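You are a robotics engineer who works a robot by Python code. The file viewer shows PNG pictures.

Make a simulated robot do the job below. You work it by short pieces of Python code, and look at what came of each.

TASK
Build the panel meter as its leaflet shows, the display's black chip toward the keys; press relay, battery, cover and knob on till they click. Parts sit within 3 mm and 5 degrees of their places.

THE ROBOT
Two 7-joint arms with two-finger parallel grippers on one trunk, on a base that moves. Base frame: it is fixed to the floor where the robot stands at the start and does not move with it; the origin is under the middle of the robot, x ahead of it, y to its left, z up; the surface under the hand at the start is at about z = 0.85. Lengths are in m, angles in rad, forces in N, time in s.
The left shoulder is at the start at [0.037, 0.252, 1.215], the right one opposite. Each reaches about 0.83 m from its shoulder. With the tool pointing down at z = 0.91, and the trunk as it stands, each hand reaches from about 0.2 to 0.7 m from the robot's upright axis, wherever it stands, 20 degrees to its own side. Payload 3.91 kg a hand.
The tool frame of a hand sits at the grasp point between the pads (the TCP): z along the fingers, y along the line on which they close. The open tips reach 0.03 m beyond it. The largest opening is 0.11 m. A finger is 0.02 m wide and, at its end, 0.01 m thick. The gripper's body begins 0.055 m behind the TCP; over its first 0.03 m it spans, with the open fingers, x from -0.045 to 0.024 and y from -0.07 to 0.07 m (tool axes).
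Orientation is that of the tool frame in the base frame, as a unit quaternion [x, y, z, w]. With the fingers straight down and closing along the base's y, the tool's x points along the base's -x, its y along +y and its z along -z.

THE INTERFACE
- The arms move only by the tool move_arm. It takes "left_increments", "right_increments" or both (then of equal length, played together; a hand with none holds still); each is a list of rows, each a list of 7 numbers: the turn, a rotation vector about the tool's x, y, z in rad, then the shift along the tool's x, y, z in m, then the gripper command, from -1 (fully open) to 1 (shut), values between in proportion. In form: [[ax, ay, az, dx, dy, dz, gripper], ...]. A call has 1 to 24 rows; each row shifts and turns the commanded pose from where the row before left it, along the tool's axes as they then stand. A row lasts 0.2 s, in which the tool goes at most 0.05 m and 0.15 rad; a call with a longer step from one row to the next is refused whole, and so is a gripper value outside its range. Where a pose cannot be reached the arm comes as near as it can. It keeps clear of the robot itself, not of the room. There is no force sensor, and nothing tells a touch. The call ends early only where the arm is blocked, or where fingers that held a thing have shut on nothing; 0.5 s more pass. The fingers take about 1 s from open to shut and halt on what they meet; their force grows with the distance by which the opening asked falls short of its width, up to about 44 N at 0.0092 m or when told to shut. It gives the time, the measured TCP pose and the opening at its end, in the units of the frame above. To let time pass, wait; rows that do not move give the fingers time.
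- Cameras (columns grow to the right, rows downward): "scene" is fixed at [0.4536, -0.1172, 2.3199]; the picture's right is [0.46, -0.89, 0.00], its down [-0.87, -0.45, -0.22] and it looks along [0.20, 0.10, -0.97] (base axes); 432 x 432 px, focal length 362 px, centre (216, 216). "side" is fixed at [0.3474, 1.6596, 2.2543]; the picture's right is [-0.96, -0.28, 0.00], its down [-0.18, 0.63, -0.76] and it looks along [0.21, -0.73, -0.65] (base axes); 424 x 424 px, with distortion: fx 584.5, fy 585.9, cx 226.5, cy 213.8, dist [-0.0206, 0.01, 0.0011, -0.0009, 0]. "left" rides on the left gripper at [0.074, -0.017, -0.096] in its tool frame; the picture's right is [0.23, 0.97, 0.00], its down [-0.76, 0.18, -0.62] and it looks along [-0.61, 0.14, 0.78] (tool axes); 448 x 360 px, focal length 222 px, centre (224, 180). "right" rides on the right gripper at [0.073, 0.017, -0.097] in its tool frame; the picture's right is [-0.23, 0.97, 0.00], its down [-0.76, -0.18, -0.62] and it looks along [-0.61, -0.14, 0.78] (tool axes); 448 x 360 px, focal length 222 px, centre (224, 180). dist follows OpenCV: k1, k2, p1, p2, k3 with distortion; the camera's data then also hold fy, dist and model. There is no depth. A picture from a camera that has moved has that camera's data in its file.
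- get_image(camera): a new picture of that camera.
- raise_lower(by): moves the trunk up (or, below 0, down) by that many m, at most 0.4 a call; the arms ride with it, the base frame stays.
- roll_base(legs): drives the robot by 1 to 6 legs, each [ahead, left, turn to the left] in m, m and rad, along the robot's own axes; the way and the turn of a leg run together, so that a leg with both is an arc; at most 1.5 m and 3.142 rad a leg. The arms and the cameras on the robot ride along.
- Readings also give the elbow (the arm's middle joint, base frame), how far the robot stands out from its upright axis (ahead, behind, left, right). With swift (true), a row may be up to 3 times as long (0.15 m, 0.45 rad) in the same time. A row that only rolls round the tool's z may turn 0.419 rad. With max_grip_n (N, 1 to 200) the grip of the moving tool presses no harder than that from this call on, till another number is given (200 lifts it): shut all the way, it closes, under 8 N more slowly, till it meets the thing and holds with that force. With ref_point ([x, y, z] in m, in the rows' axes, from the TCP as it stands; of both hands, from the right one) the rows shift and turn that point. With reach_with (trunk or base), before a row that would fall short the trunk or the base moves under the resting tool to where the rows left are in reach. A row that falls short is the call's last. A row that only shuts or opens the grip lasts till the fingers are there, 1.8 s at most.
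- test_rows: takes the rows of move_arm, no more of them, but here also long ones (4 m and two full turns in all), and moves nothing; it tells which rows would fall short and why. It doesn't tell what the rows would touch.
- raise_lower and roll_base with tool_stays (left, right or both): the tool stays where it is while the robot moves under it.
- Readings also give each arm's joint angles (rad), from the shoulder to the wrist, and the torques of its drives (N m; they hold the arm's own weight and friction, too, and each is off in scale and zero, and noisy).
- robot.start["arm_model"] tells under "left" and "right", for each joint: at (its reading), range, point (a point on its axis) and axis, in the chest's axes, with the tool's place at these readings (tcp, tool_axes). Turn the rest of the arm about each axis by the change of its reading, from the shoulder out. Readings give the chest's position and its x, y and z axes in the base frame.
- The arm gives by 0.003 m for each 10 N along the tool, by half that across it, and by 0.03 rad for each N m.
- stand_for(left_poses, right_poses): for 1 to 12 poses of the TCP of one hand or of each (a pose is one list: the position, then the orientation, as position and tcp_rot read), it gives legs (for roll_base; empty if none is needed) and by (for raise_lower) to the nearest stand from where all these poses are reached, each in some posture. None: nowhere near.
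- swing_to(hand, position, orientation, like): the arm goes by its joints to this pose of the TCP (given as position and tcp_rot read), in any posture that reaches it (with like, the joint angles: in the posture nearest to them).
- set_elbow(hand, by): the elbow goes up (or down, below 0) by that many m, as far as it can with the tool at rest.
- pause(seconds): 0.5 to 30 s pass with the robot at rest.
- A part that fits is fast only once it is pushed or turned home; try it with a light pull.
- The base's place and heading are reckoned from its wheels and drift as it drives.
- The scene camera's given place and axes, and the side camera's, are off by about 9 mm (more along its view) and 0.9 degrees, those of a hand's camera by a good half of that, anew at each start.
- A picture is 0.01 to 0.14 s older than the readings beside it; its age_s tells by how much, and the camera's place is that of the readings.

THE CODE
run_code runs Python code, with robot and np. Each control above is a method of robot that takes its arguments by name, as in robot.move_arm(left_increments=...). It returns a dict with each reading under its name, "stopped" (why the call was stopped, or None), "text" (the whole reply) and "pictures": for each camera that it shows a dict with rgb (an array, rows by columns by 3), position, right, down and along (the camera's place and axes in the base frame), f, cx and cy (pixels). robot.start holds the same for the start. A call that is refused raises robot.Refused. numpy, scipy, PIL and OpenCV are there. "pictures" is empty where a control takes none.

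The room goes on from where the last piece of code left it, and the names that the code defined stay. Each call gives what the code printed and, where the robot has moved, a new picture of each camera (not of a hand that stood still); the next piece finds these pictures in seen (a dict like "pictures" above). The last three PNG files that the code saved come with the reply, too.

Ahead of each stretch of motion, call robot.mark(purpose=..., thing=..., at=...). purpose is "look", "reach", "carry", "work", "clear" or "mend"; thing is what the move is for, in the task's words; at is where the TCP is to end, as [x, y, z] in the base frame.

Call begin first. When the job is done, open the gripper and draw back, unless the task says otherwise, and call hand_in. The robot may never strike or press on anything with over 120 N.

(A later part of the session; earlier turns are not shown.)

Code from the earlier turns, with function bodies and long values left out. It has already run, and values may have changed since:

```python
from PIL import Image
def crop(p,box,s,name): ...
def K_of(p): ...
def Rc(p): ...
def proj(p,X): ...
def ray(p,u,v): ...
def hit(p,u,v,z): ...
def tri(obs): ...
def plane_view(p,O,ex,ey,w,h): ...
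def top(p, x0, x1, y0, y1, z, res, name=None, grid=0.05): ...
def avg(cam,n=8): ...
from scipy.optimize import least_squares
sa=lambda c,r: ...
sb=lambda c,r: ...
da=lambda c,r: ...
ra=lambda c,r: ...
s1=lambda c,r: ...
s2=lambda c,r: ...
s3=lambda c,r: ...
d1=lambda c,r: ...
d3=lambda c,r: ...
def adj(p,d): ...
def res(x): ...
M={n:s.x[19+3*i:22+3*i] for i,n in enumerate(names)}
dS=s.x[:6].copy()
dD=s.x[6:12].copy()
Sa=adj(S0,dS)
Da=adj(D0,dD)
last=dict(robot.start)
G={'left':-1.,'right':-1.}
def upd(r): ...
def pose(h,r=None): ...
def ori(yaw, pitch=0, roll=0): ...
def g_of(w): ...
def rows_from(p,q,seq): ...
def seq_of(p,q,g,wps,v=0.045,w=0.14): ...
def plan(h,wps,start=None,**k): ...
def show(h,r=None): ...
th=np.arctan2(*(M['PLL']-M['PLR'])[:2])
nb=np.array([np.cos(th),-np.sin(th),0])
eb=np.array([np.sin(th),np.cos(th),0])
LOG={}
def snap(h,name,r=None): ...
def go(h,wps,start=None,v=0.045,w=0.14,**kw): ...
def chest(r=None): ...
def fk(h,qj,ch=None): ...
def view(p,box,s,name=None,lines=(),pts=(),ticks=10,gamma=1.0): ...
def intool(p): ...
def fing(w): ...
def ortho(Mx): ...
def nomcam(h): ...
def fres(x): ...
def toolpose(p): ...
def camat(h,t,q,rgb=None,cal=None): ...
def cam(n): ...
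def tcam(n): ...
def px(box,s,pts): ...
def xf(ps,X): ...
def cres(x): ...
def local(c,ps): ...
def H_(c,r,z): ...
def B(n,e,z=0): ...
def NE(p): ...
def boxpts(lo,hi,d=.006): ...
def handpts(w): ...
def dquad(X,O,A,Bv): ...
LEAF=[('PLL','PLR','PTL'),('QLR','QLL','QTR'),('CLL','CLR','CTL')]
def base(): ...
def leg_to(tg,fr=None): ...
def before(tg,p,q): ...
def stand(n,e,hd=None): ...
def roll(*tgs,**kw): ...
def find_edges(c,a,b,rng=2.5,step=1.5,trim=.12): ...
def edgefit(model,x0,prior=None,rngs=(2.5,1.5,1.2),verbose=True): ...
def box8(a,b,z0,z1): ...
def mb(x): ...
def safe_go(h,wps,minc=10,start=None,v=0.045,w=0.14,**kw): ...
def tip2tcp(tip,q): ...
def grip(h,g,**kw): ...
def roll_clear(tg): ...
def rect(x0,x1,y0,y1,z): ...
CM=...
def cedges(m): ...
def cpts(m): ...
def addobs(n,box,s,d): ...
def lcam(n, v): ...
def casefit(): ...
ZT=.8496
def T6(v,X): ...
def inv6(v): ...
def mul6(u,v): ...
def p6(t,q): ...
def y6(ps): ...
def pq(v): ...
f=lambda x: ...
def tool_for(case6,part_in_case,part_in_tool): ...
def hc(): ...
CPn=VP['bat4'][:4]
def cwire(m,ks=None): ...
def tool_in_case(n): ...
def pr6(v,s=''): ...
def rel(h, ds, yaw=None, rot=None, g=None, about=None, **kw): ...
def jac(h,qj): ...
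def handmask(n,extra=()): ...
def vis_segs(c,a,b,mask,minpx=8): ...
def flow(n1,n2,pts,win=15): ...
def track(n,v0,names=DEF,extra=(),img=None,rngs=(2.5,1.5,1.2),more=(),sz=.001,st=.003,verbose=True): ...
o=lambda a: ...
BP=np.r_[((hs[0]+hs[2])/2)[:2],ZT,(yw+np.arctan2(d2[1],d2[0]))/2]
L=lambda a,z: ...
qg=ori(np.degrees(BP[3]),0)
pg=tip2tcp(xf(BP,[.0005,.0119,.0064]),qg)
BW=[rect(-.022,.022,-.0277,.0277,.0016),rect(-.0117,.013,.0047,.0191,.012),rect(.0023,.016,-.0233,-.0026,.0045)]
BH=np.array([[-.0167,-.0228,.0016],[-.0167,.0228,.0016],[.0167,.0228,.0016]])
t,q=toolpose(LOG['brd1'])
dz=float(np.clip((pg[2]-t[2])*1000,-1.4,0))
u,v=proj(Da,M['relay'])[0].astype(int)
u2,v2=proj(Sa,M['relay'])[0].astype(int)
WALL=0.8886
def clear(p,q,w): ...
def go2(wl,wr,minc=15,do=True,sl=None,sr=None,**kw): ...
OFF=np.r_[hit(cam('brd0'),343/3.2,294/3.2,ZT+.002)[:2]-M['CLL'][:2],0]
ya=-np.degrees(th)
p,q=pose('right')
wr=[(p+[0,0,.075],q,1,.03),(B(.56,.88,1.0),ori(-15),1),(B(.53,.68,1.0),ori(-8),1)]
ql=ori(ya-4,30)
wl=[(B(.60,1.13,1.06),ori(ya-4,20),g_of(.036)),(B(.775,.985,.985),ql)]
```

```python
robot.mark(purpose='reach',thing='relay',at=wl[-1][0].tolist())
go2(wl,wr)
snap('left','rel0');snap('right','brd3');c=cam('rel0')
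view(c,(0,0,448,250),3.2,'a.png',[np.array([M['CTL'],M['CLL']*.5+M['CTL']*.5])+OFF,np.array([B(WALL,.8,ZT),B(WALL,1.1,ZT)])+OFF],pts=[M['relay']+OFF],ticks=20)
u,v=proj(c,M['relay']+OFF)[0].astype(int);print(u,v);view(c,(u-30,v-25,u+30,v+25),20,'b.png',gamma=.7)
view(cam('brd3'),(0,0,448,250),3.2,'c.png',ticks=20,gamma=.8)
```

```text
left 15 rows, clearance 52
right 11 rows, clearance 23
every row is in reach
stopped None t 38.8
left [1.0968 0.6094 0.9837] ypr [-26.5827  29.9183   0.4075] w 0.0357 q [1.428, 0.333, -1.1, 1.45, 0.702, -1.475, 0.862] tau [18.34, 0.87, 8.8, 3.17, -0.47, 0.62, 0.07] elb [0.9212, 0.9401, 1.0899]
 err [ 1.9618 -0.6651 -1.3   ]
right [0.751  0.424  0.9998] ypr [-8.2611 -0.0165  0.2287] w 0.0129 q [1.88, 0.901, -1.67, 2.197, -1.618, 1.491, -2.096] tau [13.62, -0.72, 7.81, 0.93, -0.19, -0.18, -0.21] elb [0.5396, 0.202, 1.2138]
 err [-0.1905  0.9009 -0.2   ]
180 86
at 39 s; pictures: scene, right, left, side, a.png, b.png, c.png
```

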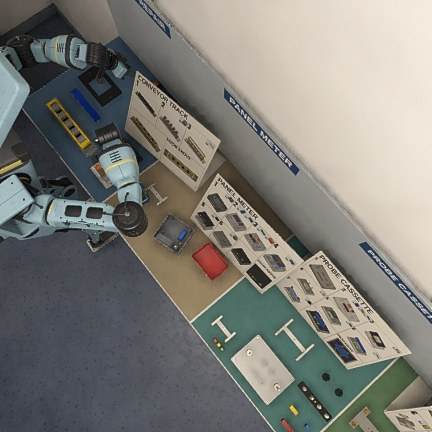

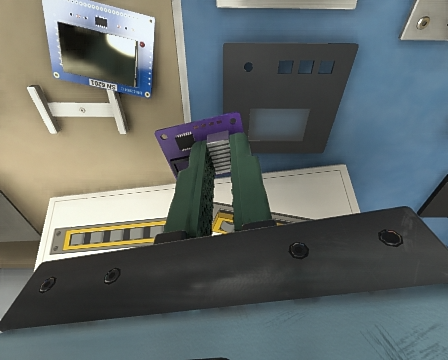

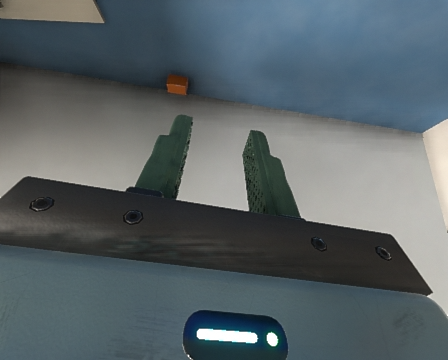

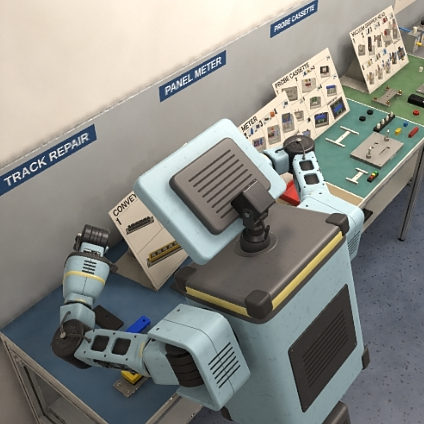

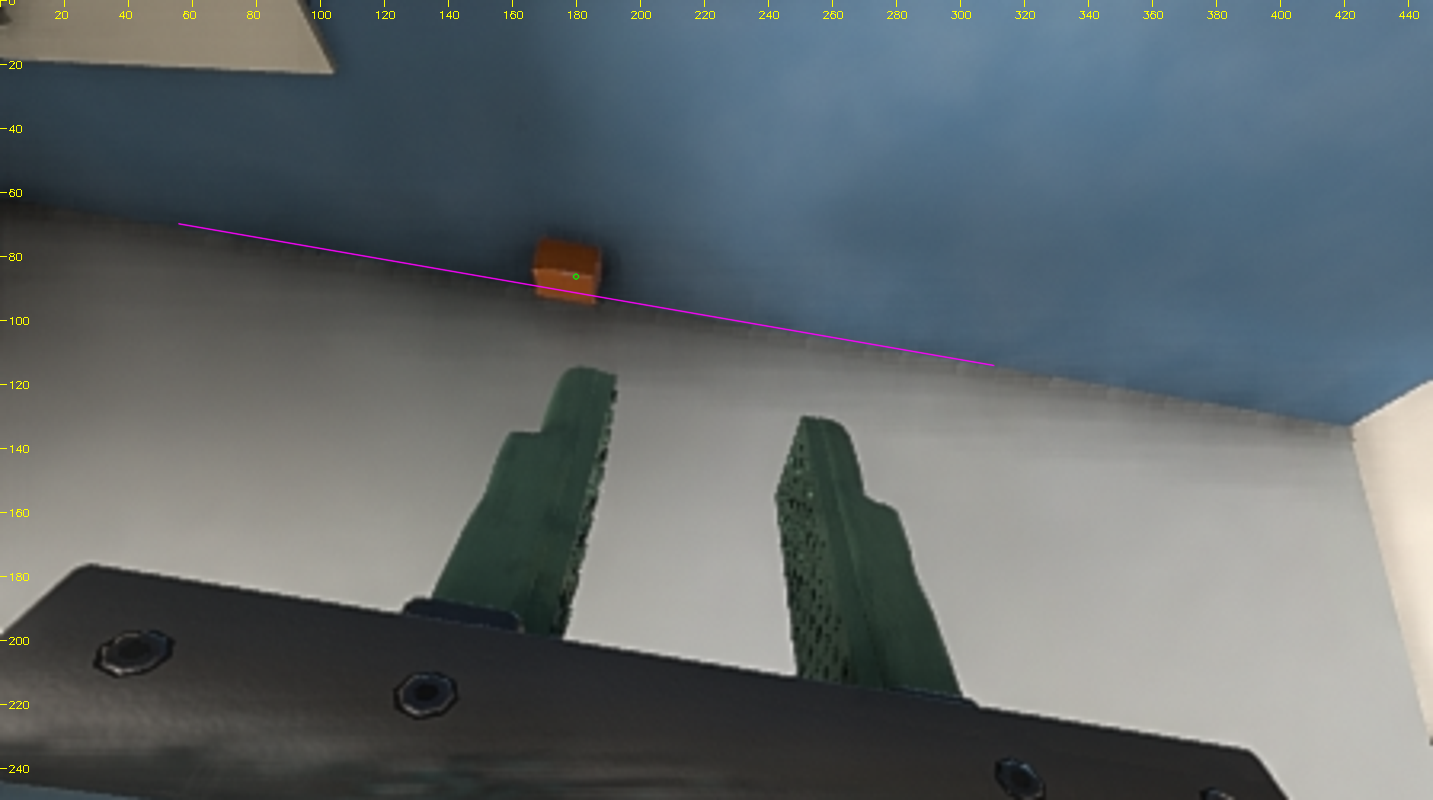

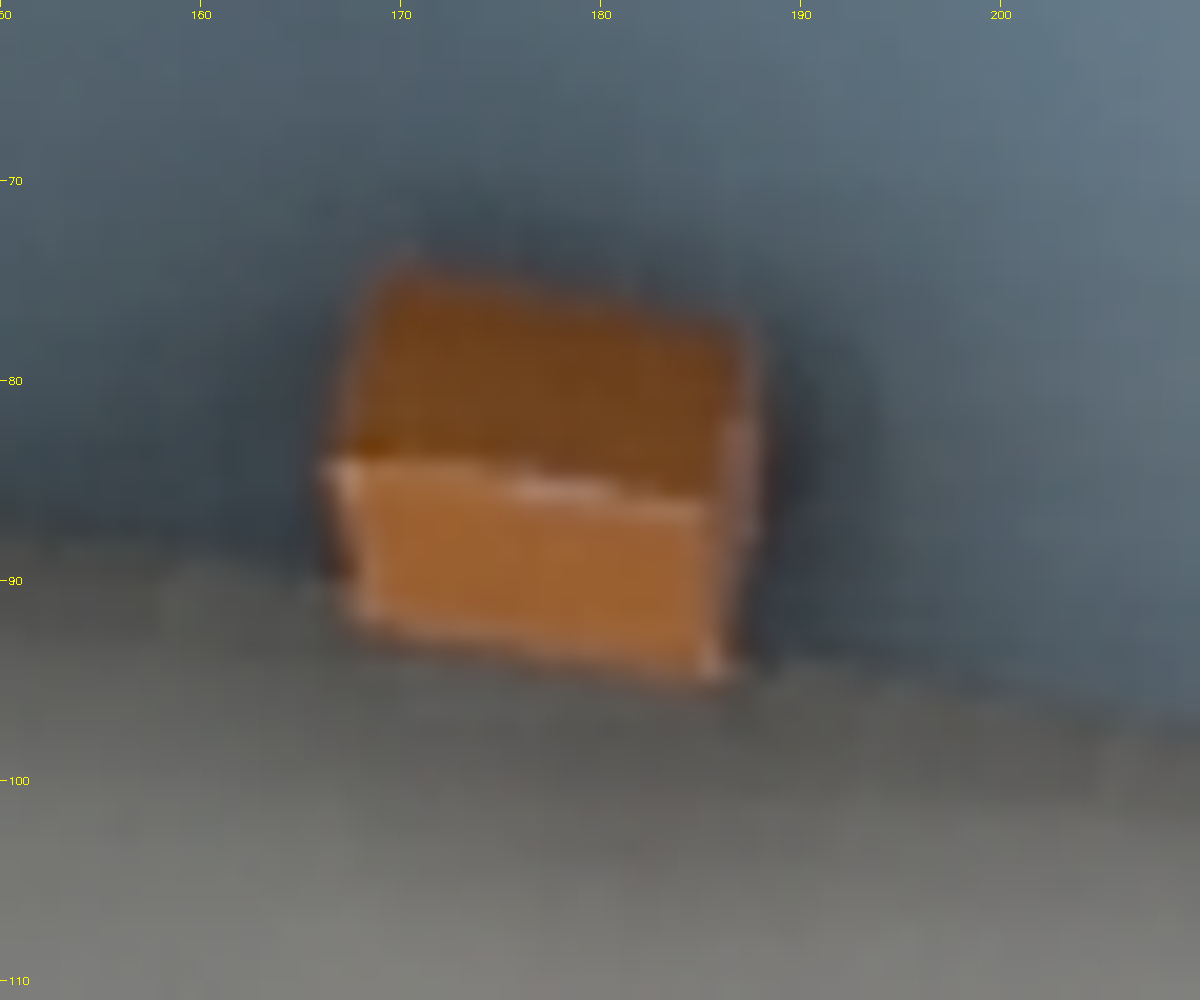

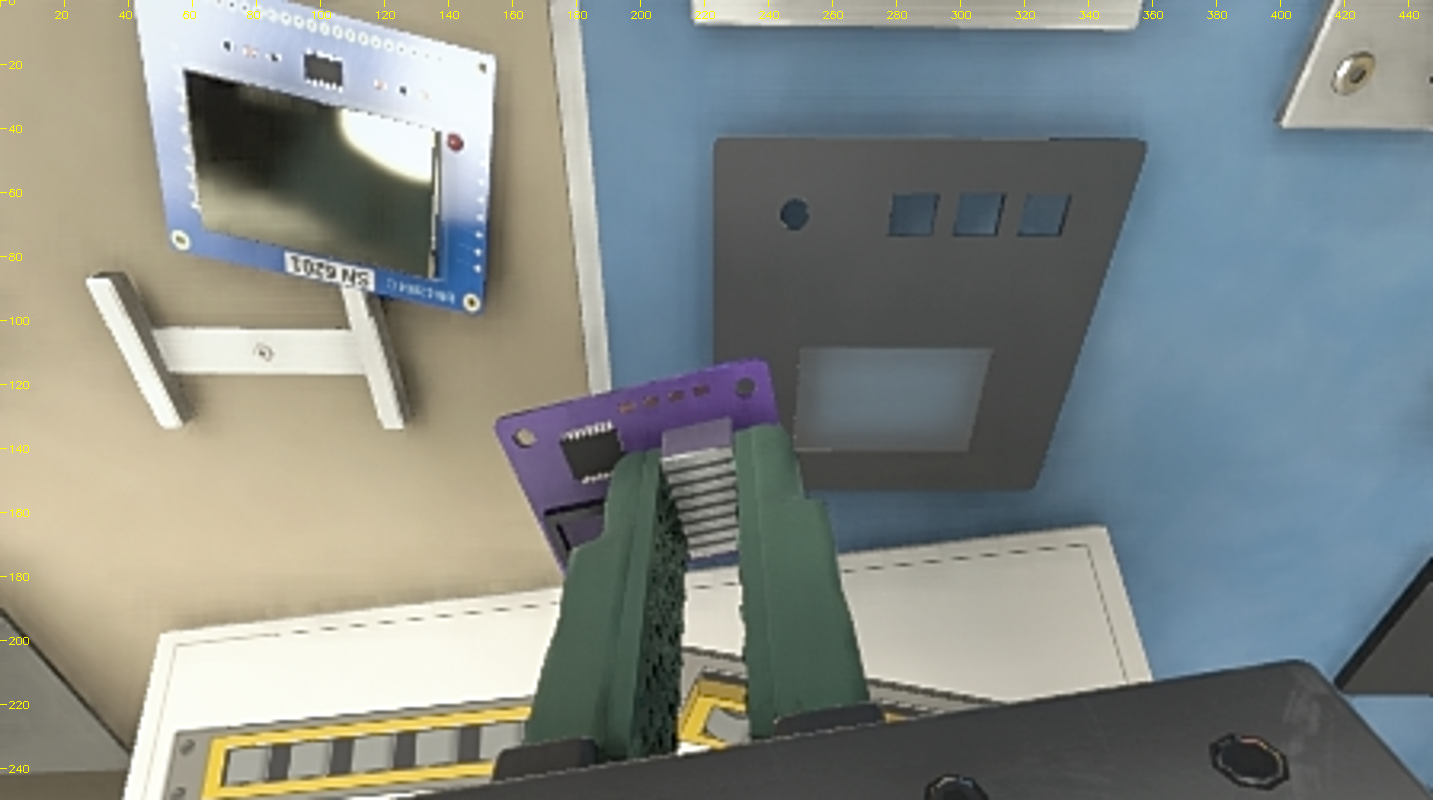

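```python
cr0=cam('rel0');or0=px((150,61),20,[(378,262),(750,320),(328,458),(718,510),(724,690),(356,632)])
f=lambda x:np.r_[(proj(cr0,xf([x[0],x[1],ZT,x[2]],box8(x[3],x[4],0,x[5])[[0,1,4,5,6,7]]))-or0).ravel()]
sr_=least_squares(f,[1.155,.53,-.4,.0065,.01,.014]);print(sr_.x,np.degrees(sr_.x[2]),sr_.fun.round(1),NE(sr_.x[:2]-OFF[:2]))
print('wall',NE(hit(cr0,150+100/20,61+545/20,ZT)-OFF),NE(hit(cr0,150+1100/20,61+705/20,ZT)-OFF),NE(hit(cr0,1352/3.2,427/3.2,ZT)-OFF),NE(M['backleft']))
RP=np.r_[sr_.x[:2],ZT,sr_.x[2]]
for dy,pit,ro in((0,30,0),(0,25,0),(-2,25,-2),(0,22,-2)):
    q=ori(np.degrees(RP[3])+dy,pit,ro);p=tip2tcp(xf(RP,[.001,0,.008]),q);print(dy,pit,ro,clear(p,q,.032),robot.test_rows(left_increments=plan('left',[(p-q.apply([0,0,.04]),q),(p,q)]))['text'])
S3=adj(avg('scene'),dS)
p,q=pose('left');W_=[q.apply(rect(-.045,.045,-.05,.05,-.19))+p-OFF,q.apply(rect(-.024,.024,-.07,.07,-.06))+p-OFF,fk('left',last['left_joint angles'])[2][3:6]-OFF]
view(S3,(20,20,170,130),9,'a.png',W_,gamma=.7)
```

```text
[ 1.1555  0.5293 -0.3696  0.0065  0.0101  0.0135] -21.178554202503857 [-0.1 -0.   0.2  0.1 -0.1 -0.2 -0.3  0.2  0.1 -0.1  0.2  0. ] [0.8714 0.939 ]
wall [0.8904 0.91  ] [0.8892 0.9689] [0.8882 1.2503] [0.8878 1.2545]
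0 30 0 {'fing': 140, 'w_fing': 7, 'rail': 101, 'w_rail': 36, 'box': 97, 'w_box': 26, 'wrist': 13, 'w_wrist': 51, 'cam': 45, 'w_cam': 118} every row is in reach
0 25 0 {'fing': 143, 'w_fing': 6, 'rail': 104, 'w_rail': 28, 'box': 106, 'w_box': 17, 'wrist': 13, 'w_wrist': 37, 'cam': 44, 'w_cam': 111} every row is in reach
-2 25 -2 {'fing': 143, 'w_fing': 7, 'rail': 102, 'w_rail': 30, 'box': 107, 'w_box': 17, 'wrist': 25, 'w_wrist': 38, 'cam': 50, 'w_cam': 112} every row is in reach
0 22 -2 {'fing': 145, 'w_fing': 6, 'rail': 106, 'w_rail': 24, 'box': 112, 'w_box': 11, 'wrist': 22, 'w_wrist': 29, 'cam': 46, 'w_cam': 107} every row is in reach
at 39 s; pictures: scene, side, a.png
```

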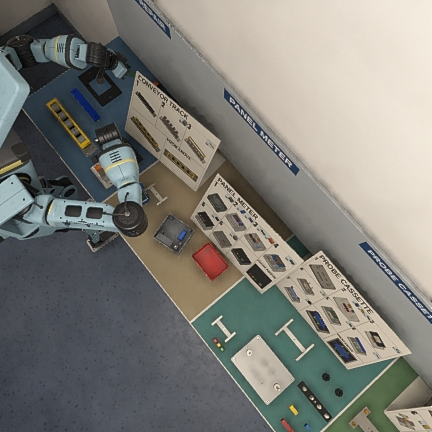

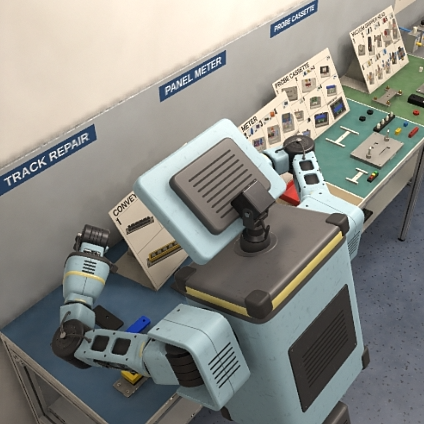

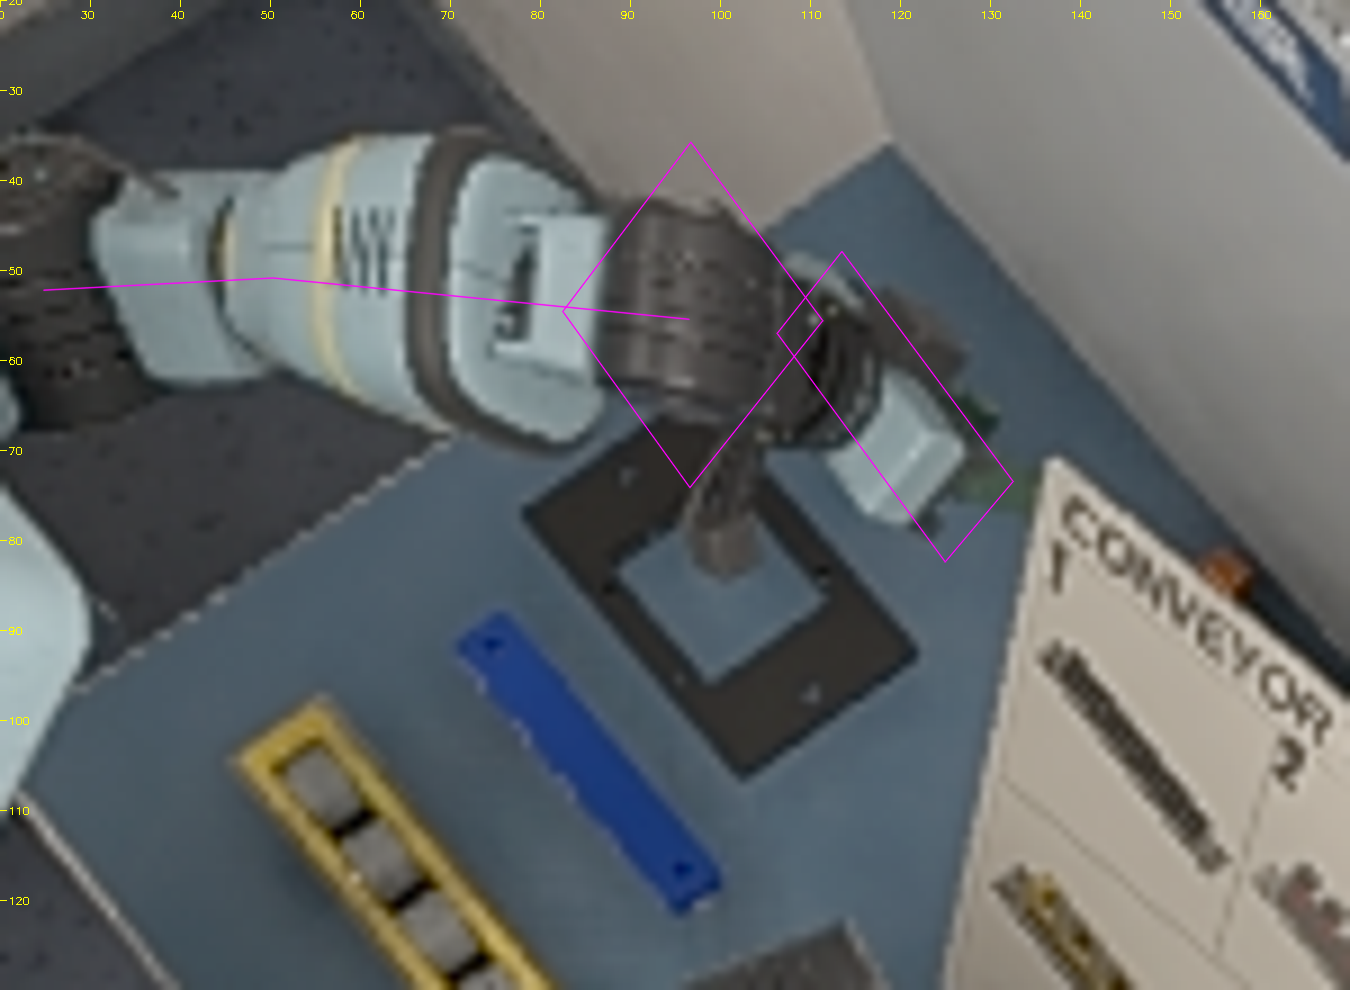

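```python
qr=ori(np.degrees(RP[3])-1.0,25,-.5)
def corner2tcp(X,q): return np.array(X)-q.apply([.0096,0,.03])
pg=corner2tcp(xf(RP,[-.003,0,.010]),qr);print(clear(pg,qr,.03))
robot.mark(purpose='reach',thing='relay',at=pg.tolist())
pa=pg-qr.apply([0,0,.018])
safe_go('left',[(pg-qr.apply([0,0,.05])+.008*eb,qr,g_of(.031),.03),(pa,qr,None,.016)],start=toolpose(LOG['rel0']),minc=8)
snap('left','rel1');c=cam('rel1')
u,v=proj(c,xf(RP,[0,0,.007]))[0].astype(int);print(u,v);view(c,(u-35,v-25,u+35,v+35),18,'a.png',[xf(RP,box8(*sr_.x[3:5],0,sr_.x[5])[[4,0,1,5,6,7,4,5]])],gamma=.6)
# heat sink height from two views
cA,cB=cam('brd0'),cam('brd1')
oA=px((161,71),13,[(268,369),(882,273),(936,700),(649,379),(840,351),(642,428),(843,402),(888,721),(700,747)])
oB=px((140,90),10,[(250,460),(939,304),(682,441),(898,393),(670,520),(908,470),(979,795),(767,835)])
def f(x):
    hx,hy,x0,x1,y0,y1,zt=x[8:15];z=.0016
    X=np.array([[-hx,-hy,z/2],[-hx,hy,z/2],[hx,hy,z/2],[x0,y0,z],[x0,y1,z],[x0,y0,zt],[x0,y1,zt],[x1,y1,zt],[x1,y0,zt]])
    return np.r_[(proj(cA,xf(x[:4],X))-oA).ravel()/.3,(proj(cB,xf(x[4:8],X[[0,1,3,4,5,6,7,8]]))-oB).ravel()/.3,(x[2]-ZT)/.0007,(x[6]-ZT)/.0007]
s_=least_squares(f,np.r_[BP,BP,.017,.023,-.012,.013,.005,.019,.012],x_scale=1e-3);print(s_.x[8:]*1000,s_.x[:8],s_.fun.round(1),np.sqrt(np.diag(np.linalg.inv(s_.jac.T@s_.jac)))[8:]*1000)
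```

```text
{'fing': 144, 'w_fing': 2, 'rail': 104, 'w_rail': 25, 'box': 107, 'w_box': 13, 'wrist': 17, 'w_wrist': 34, 'cam': 46, 'w_cam': 107}
min clearance 10 | every row is in reach
left [1.1426 0.5359 0.9078] ypr [-22.2726  25.2306  -0.8145] w 0.0308 q [1.494, -0.059, -1.094, 0.63, 0.7, -1.175, 0.677] tau [20.76, -1.1, 4.83, 4.3, -0.51, 0.51, 0.17] elb [0.8847, 0.8176, 1.1076]
 err mm [0.4976 0.7136 0.6419] deg [-0.3783 -0.0945 -0.0914] t 40.5
222 110
[ 16.6315  22.9141 -11.8623  12.5655   4.8315  19.3071  12.2255] [ 0.9574  0.614   0.8494 -0.3324  0.9573  0.6126  0.8499 -0.3335] [-0.4 -0.4 -0.1  0.2  0.1 -0.  -0.4  0.3  0.4 -0.1 -0.1  0.6  0.2 -0.4  0.2 -0.1  0.  -0.   0.1 -0.6  0.2  0.7 -0.7 -0.3  0.4 -0.   0.3  0.  -1.4  0.3  0.4
 -0.1  0.7 -0.1 -0.2  0.4] [0.1924 0.1328 0.2134 0.3035 0.1518 0.1601 0.3427]
at 40 s; pictures: scene, left, side, a.png
```

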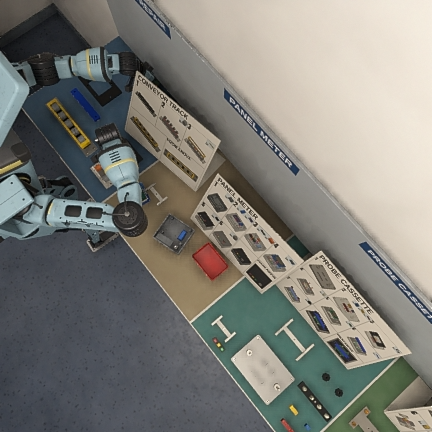

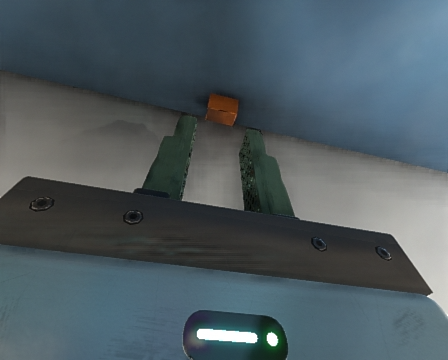

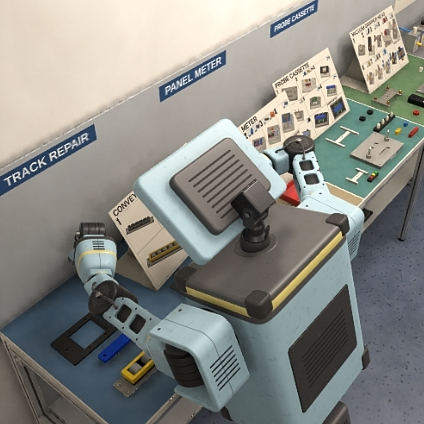

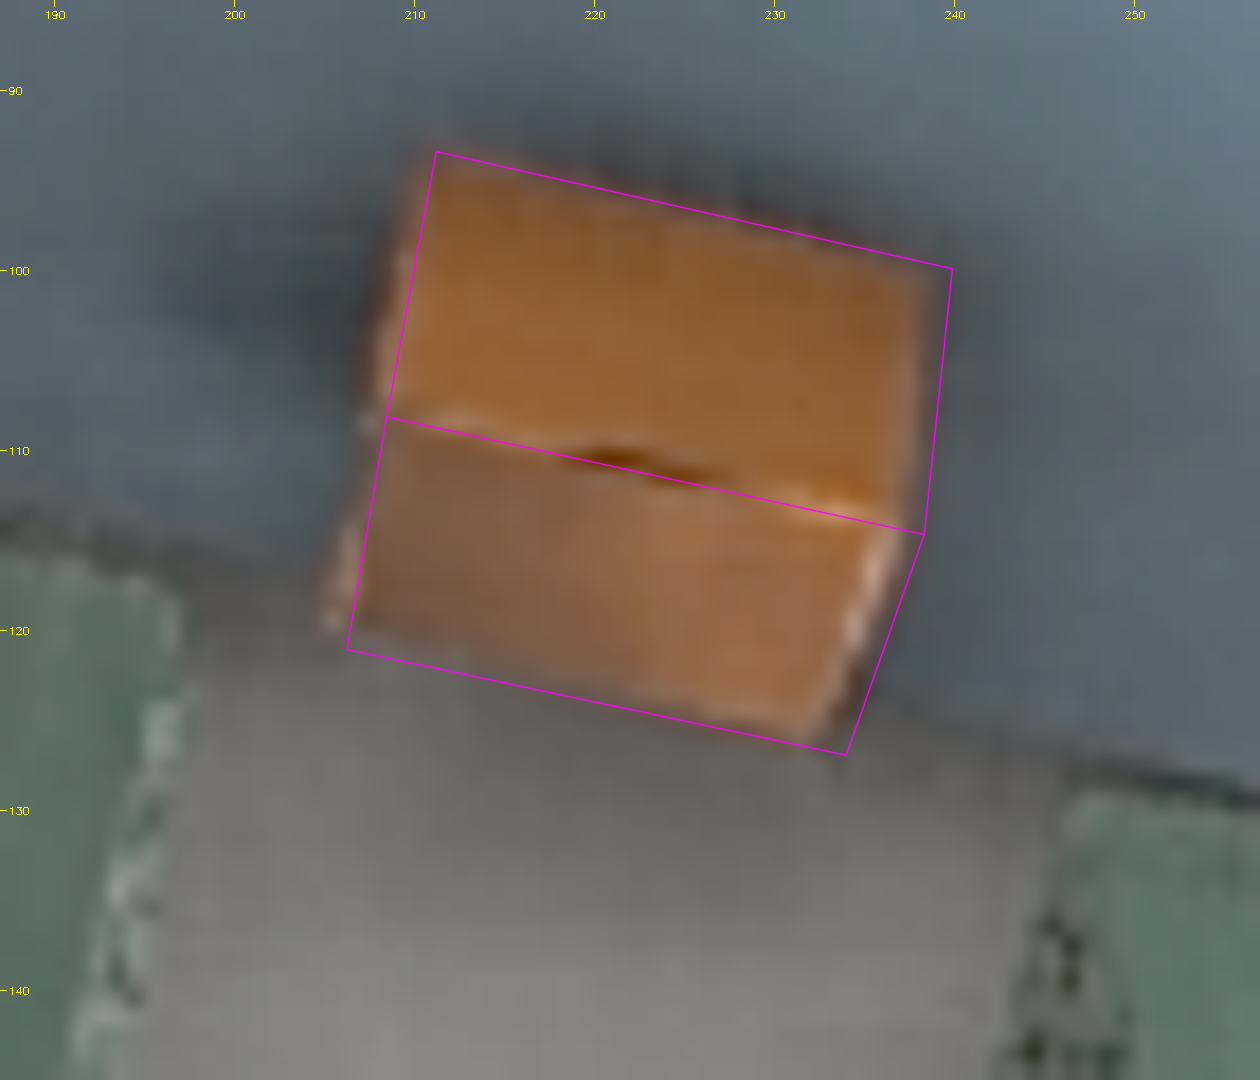

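```python
cr1=cam('rel1');or1=px((187,85),18,[(410,155),(931,272),(360,413),(902,524),(820,745),(318,637)])
f=lambda x:np.r_[(proj(cr1,xf([x[0],x[1],ZT,x[2]],box8(x[3],x[4],0,x[5])[[0,1,4,5,6,7]]))-or1).ravel()]
sr_=least_squares(f,sr_.x);print(sr_.x,np.degrees(sr_.x[2]),sr_.fun.round(1),NE(sr_.x[:2]-OFF[:2]))
print('wall',NE(hit(cr1,187+200/18,85+552/18,ZT)-OFF),NE(hit(cr1,187+1000/18,85+735/18,ZT)-OFF))
RP=np.r_[sr_.x[:2],ZT,sr_.x[2]]
qr=ori(np.degrees(RP[3])-.5,25,0);pg=corner2tcp(xf(RP,[-.0042,0,.0089]),qr);print(clear(pg,qr,.03))
safe_go('left',[(pg,qr,None,.007)],start=toolpose(LOG['rel1']),minc=2)
snap('left','rel2');c=cam('rel2');print(toolpose(LOG['rel2'])[0]-pg)
view(c,(185,90,255,150),18,'a.png',[xf(RP,box8(*sr_.x[3:5],0,sr_.x[5])[[4,0,1,5,6,7,4,5]])],gamma=.6)
```

```text
[ 1.1555  0.5283 -0.3735  0.0064  0.0102  0.013 ] -21.39807336981589 [-0.1 -0.1 -0.2  0.1 -0.  -0.3 -0.1  0.2  0.2  0.   0.2  0.1] [0.8718 0.9381]
wall [0.8901 0.9223] [0.8899 0.9583]
{'fing': 144, 'w_fing': 3, 'rail': 105, 'w_rail': 25, 'box': 106, 'w_box': 13, 'wrist': 13, 'w_wrist': 34, 'cam': 45, 'w_cam': 108}
min clearance 3 | every row is in reach
left [1.1488 0.5326 0.8904] ypr [-21.8012  24.6711   0.1661] w 0.0308 q [1.525, -0.166, -1.086, 0.386, 0.709, -1.079, 0.599] tau [20.56, -1.27, 3.23, 4.01, -0.48, 0.49, 0.16] elb [0.8696, 0.7818, 1.119]
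 err mm [0.9434 1.2703 0.6536] deg [0.2766 0.2434 0.0974] t 41.8
[0.0004 0.0009 0.0006]
at 42 s; pictures: scene, left, side, a.png
```

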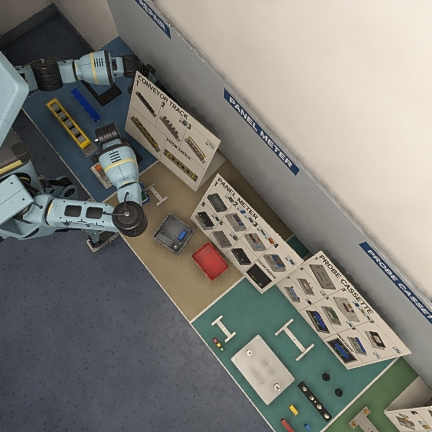

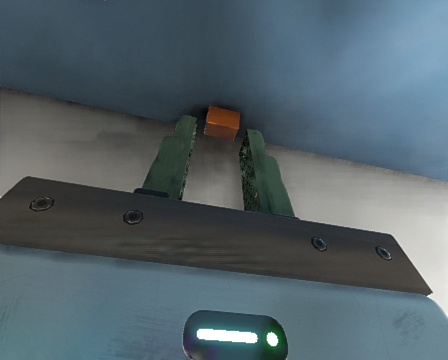

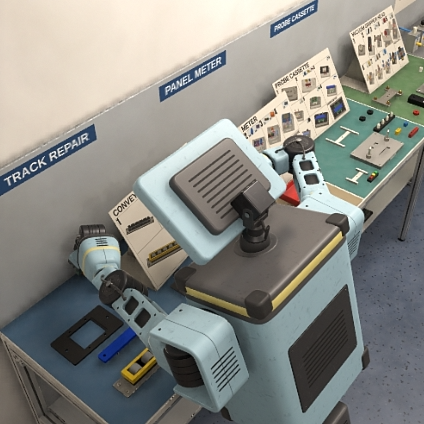

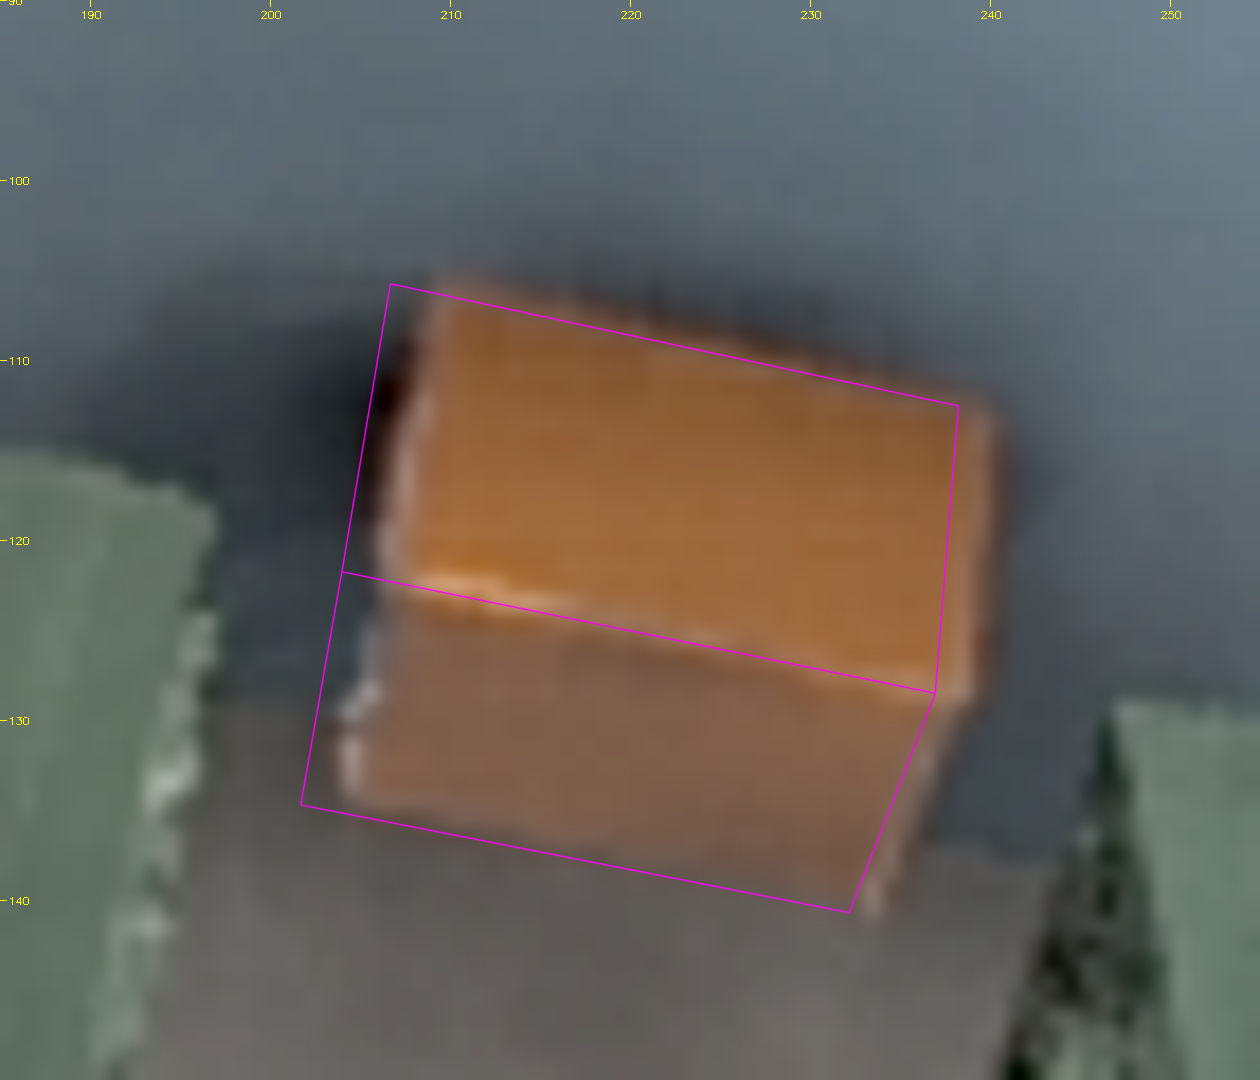

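```python
p,q=pose('left')
upd(robot.move_arm(left_increments=rows_from(p,q,[(p+[0,0,-.0009],q,G['left']),(p+[0,0,-.0009],q,1)]),max_grip_n=18));G['left']=1;show('left')
snap('left','rel3');print(toolpose(LOG['rel3'])[0]-pg)
view(cam('rel3'),(185,90,255,150),18,'a.png',gamma=.6)
```

```text
left [1.1468 0.5323 0.8901] ypr [-21.7106  24.8069   0.0532] w 0.0192 q [1.522, -0.162, -1.086, 0.391, 0.705, -1.079, 0.6] tau [20.32, -2.01, 3.64, 3.43, -0.22, 0.66, 0.1] elb [0.8689, 0.7837, 1.1168]
[-0.0014  0.0009 -0.0004]
at 43 s; pictures: scene, left, side, a.png
```

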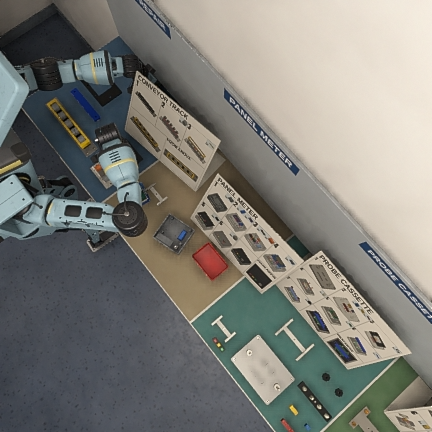

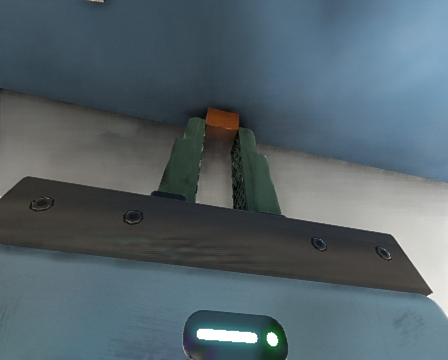

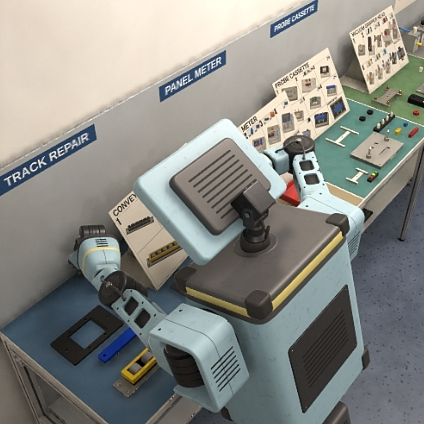

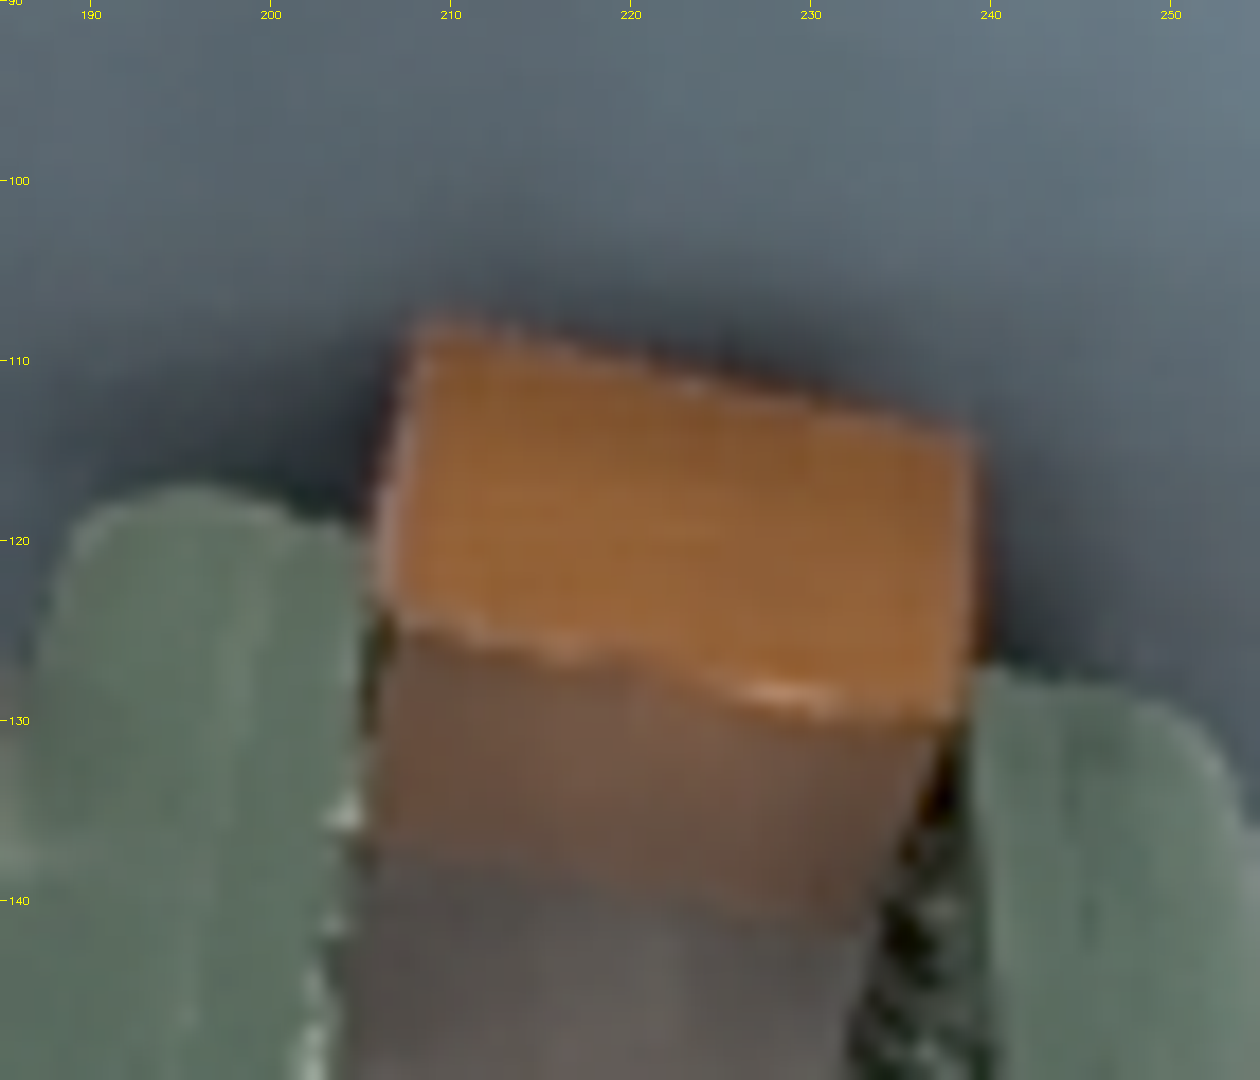

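```python
p,q=pose('left')
wl=[(p-q.apply([0,0,.02])+[0,0,.003],q,1,.012),(p-q.apply([0,0,.06])+.014*eb,q,1,.025),(B(.72,1.01,.99),ori(ya+2,25),1),(B(.55,1.16,1.0),ori(-10,25),1)]
robot.mark(purpose='carry',thing='relay',at=wl[-1][0].tolist())
safe_go('left',wl,minc=3)
snap('left','rel4');view(cam('rel4'),(185,90,255,150),18,'a.png',gamma=.6)
assert last['left_gripper_width']>.017
tg=stand(.085,.37)
assert roll_clear(tg)>40
robot.mark(purpose='carry',thing='circuit board',at=xf(CPn,[.0165,.03,.09]).tolist())
roll(tg);snap('right','brd4');snap('left','rel5');show('right');show('left')
view(local(cam('brd4'),CPn),(0,0,448,250),3.2,'b.png',cwire(CM,['i']),ticks=20,gamma=.7)
view(local(cam('rel5'),CPn),(0,0,448,250),3.2,'c.png',ticks=20,gamma=.7)
```

```text
min clearance 9 | every row is in reach
left [0.9541 0.859  1.0001] ypr [-10.0602  25.0369   0.2353] w 0.0192 q [1.103, 1.031, -0.876, 2.412, 0.881, -1.761, 1.33] tau [10.85, 5.88, 7.39, 1.3, -0.51, 0.23, 0.08] elb [0.8595, 1.1732, 1.0965]
 err mm [-0.6004  0.7185  0.1   ] deg [ 0.2253 -0.0773 -0.0602] t 45.9
roll clearance {'left': 131, 'right': 135}
None base [ 0.2296  0.317  -0.398 ] [0.0896 0.381 ] err [ 0.0085  0.0084 -0.0022] out [0.426, 0.28, 0.599, 0.561] t 51.1
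right [ 0.494  -0.021   0.9989] ypr [-8.1468 -0.0244  0.3431] w 0.0129 q [1.881, 0.901, -1.669, 2.197, -1.616, 1.492, -2.096] tau [13.9, -1.01, 7.27, 0.55, -0.18, -0.01, -0.24] elb [0.281, -0.2457, 1.2136]
left [0.7003 0.4161 0.9998] ypr [-10.1964  25.0444   0.1486] w 0.0192 q [1.105, 1.031, -0.874, 2.41, 0.883, -1.761, 1.33] tau [10.39, 6.27, 7.63, 1.61, -0.64, 0.25, 0.12] elb [0.6053, 0.726, 1.0944]
at 51 s; pictures: scene, right, left, side, a.png, b.png, c.png
```

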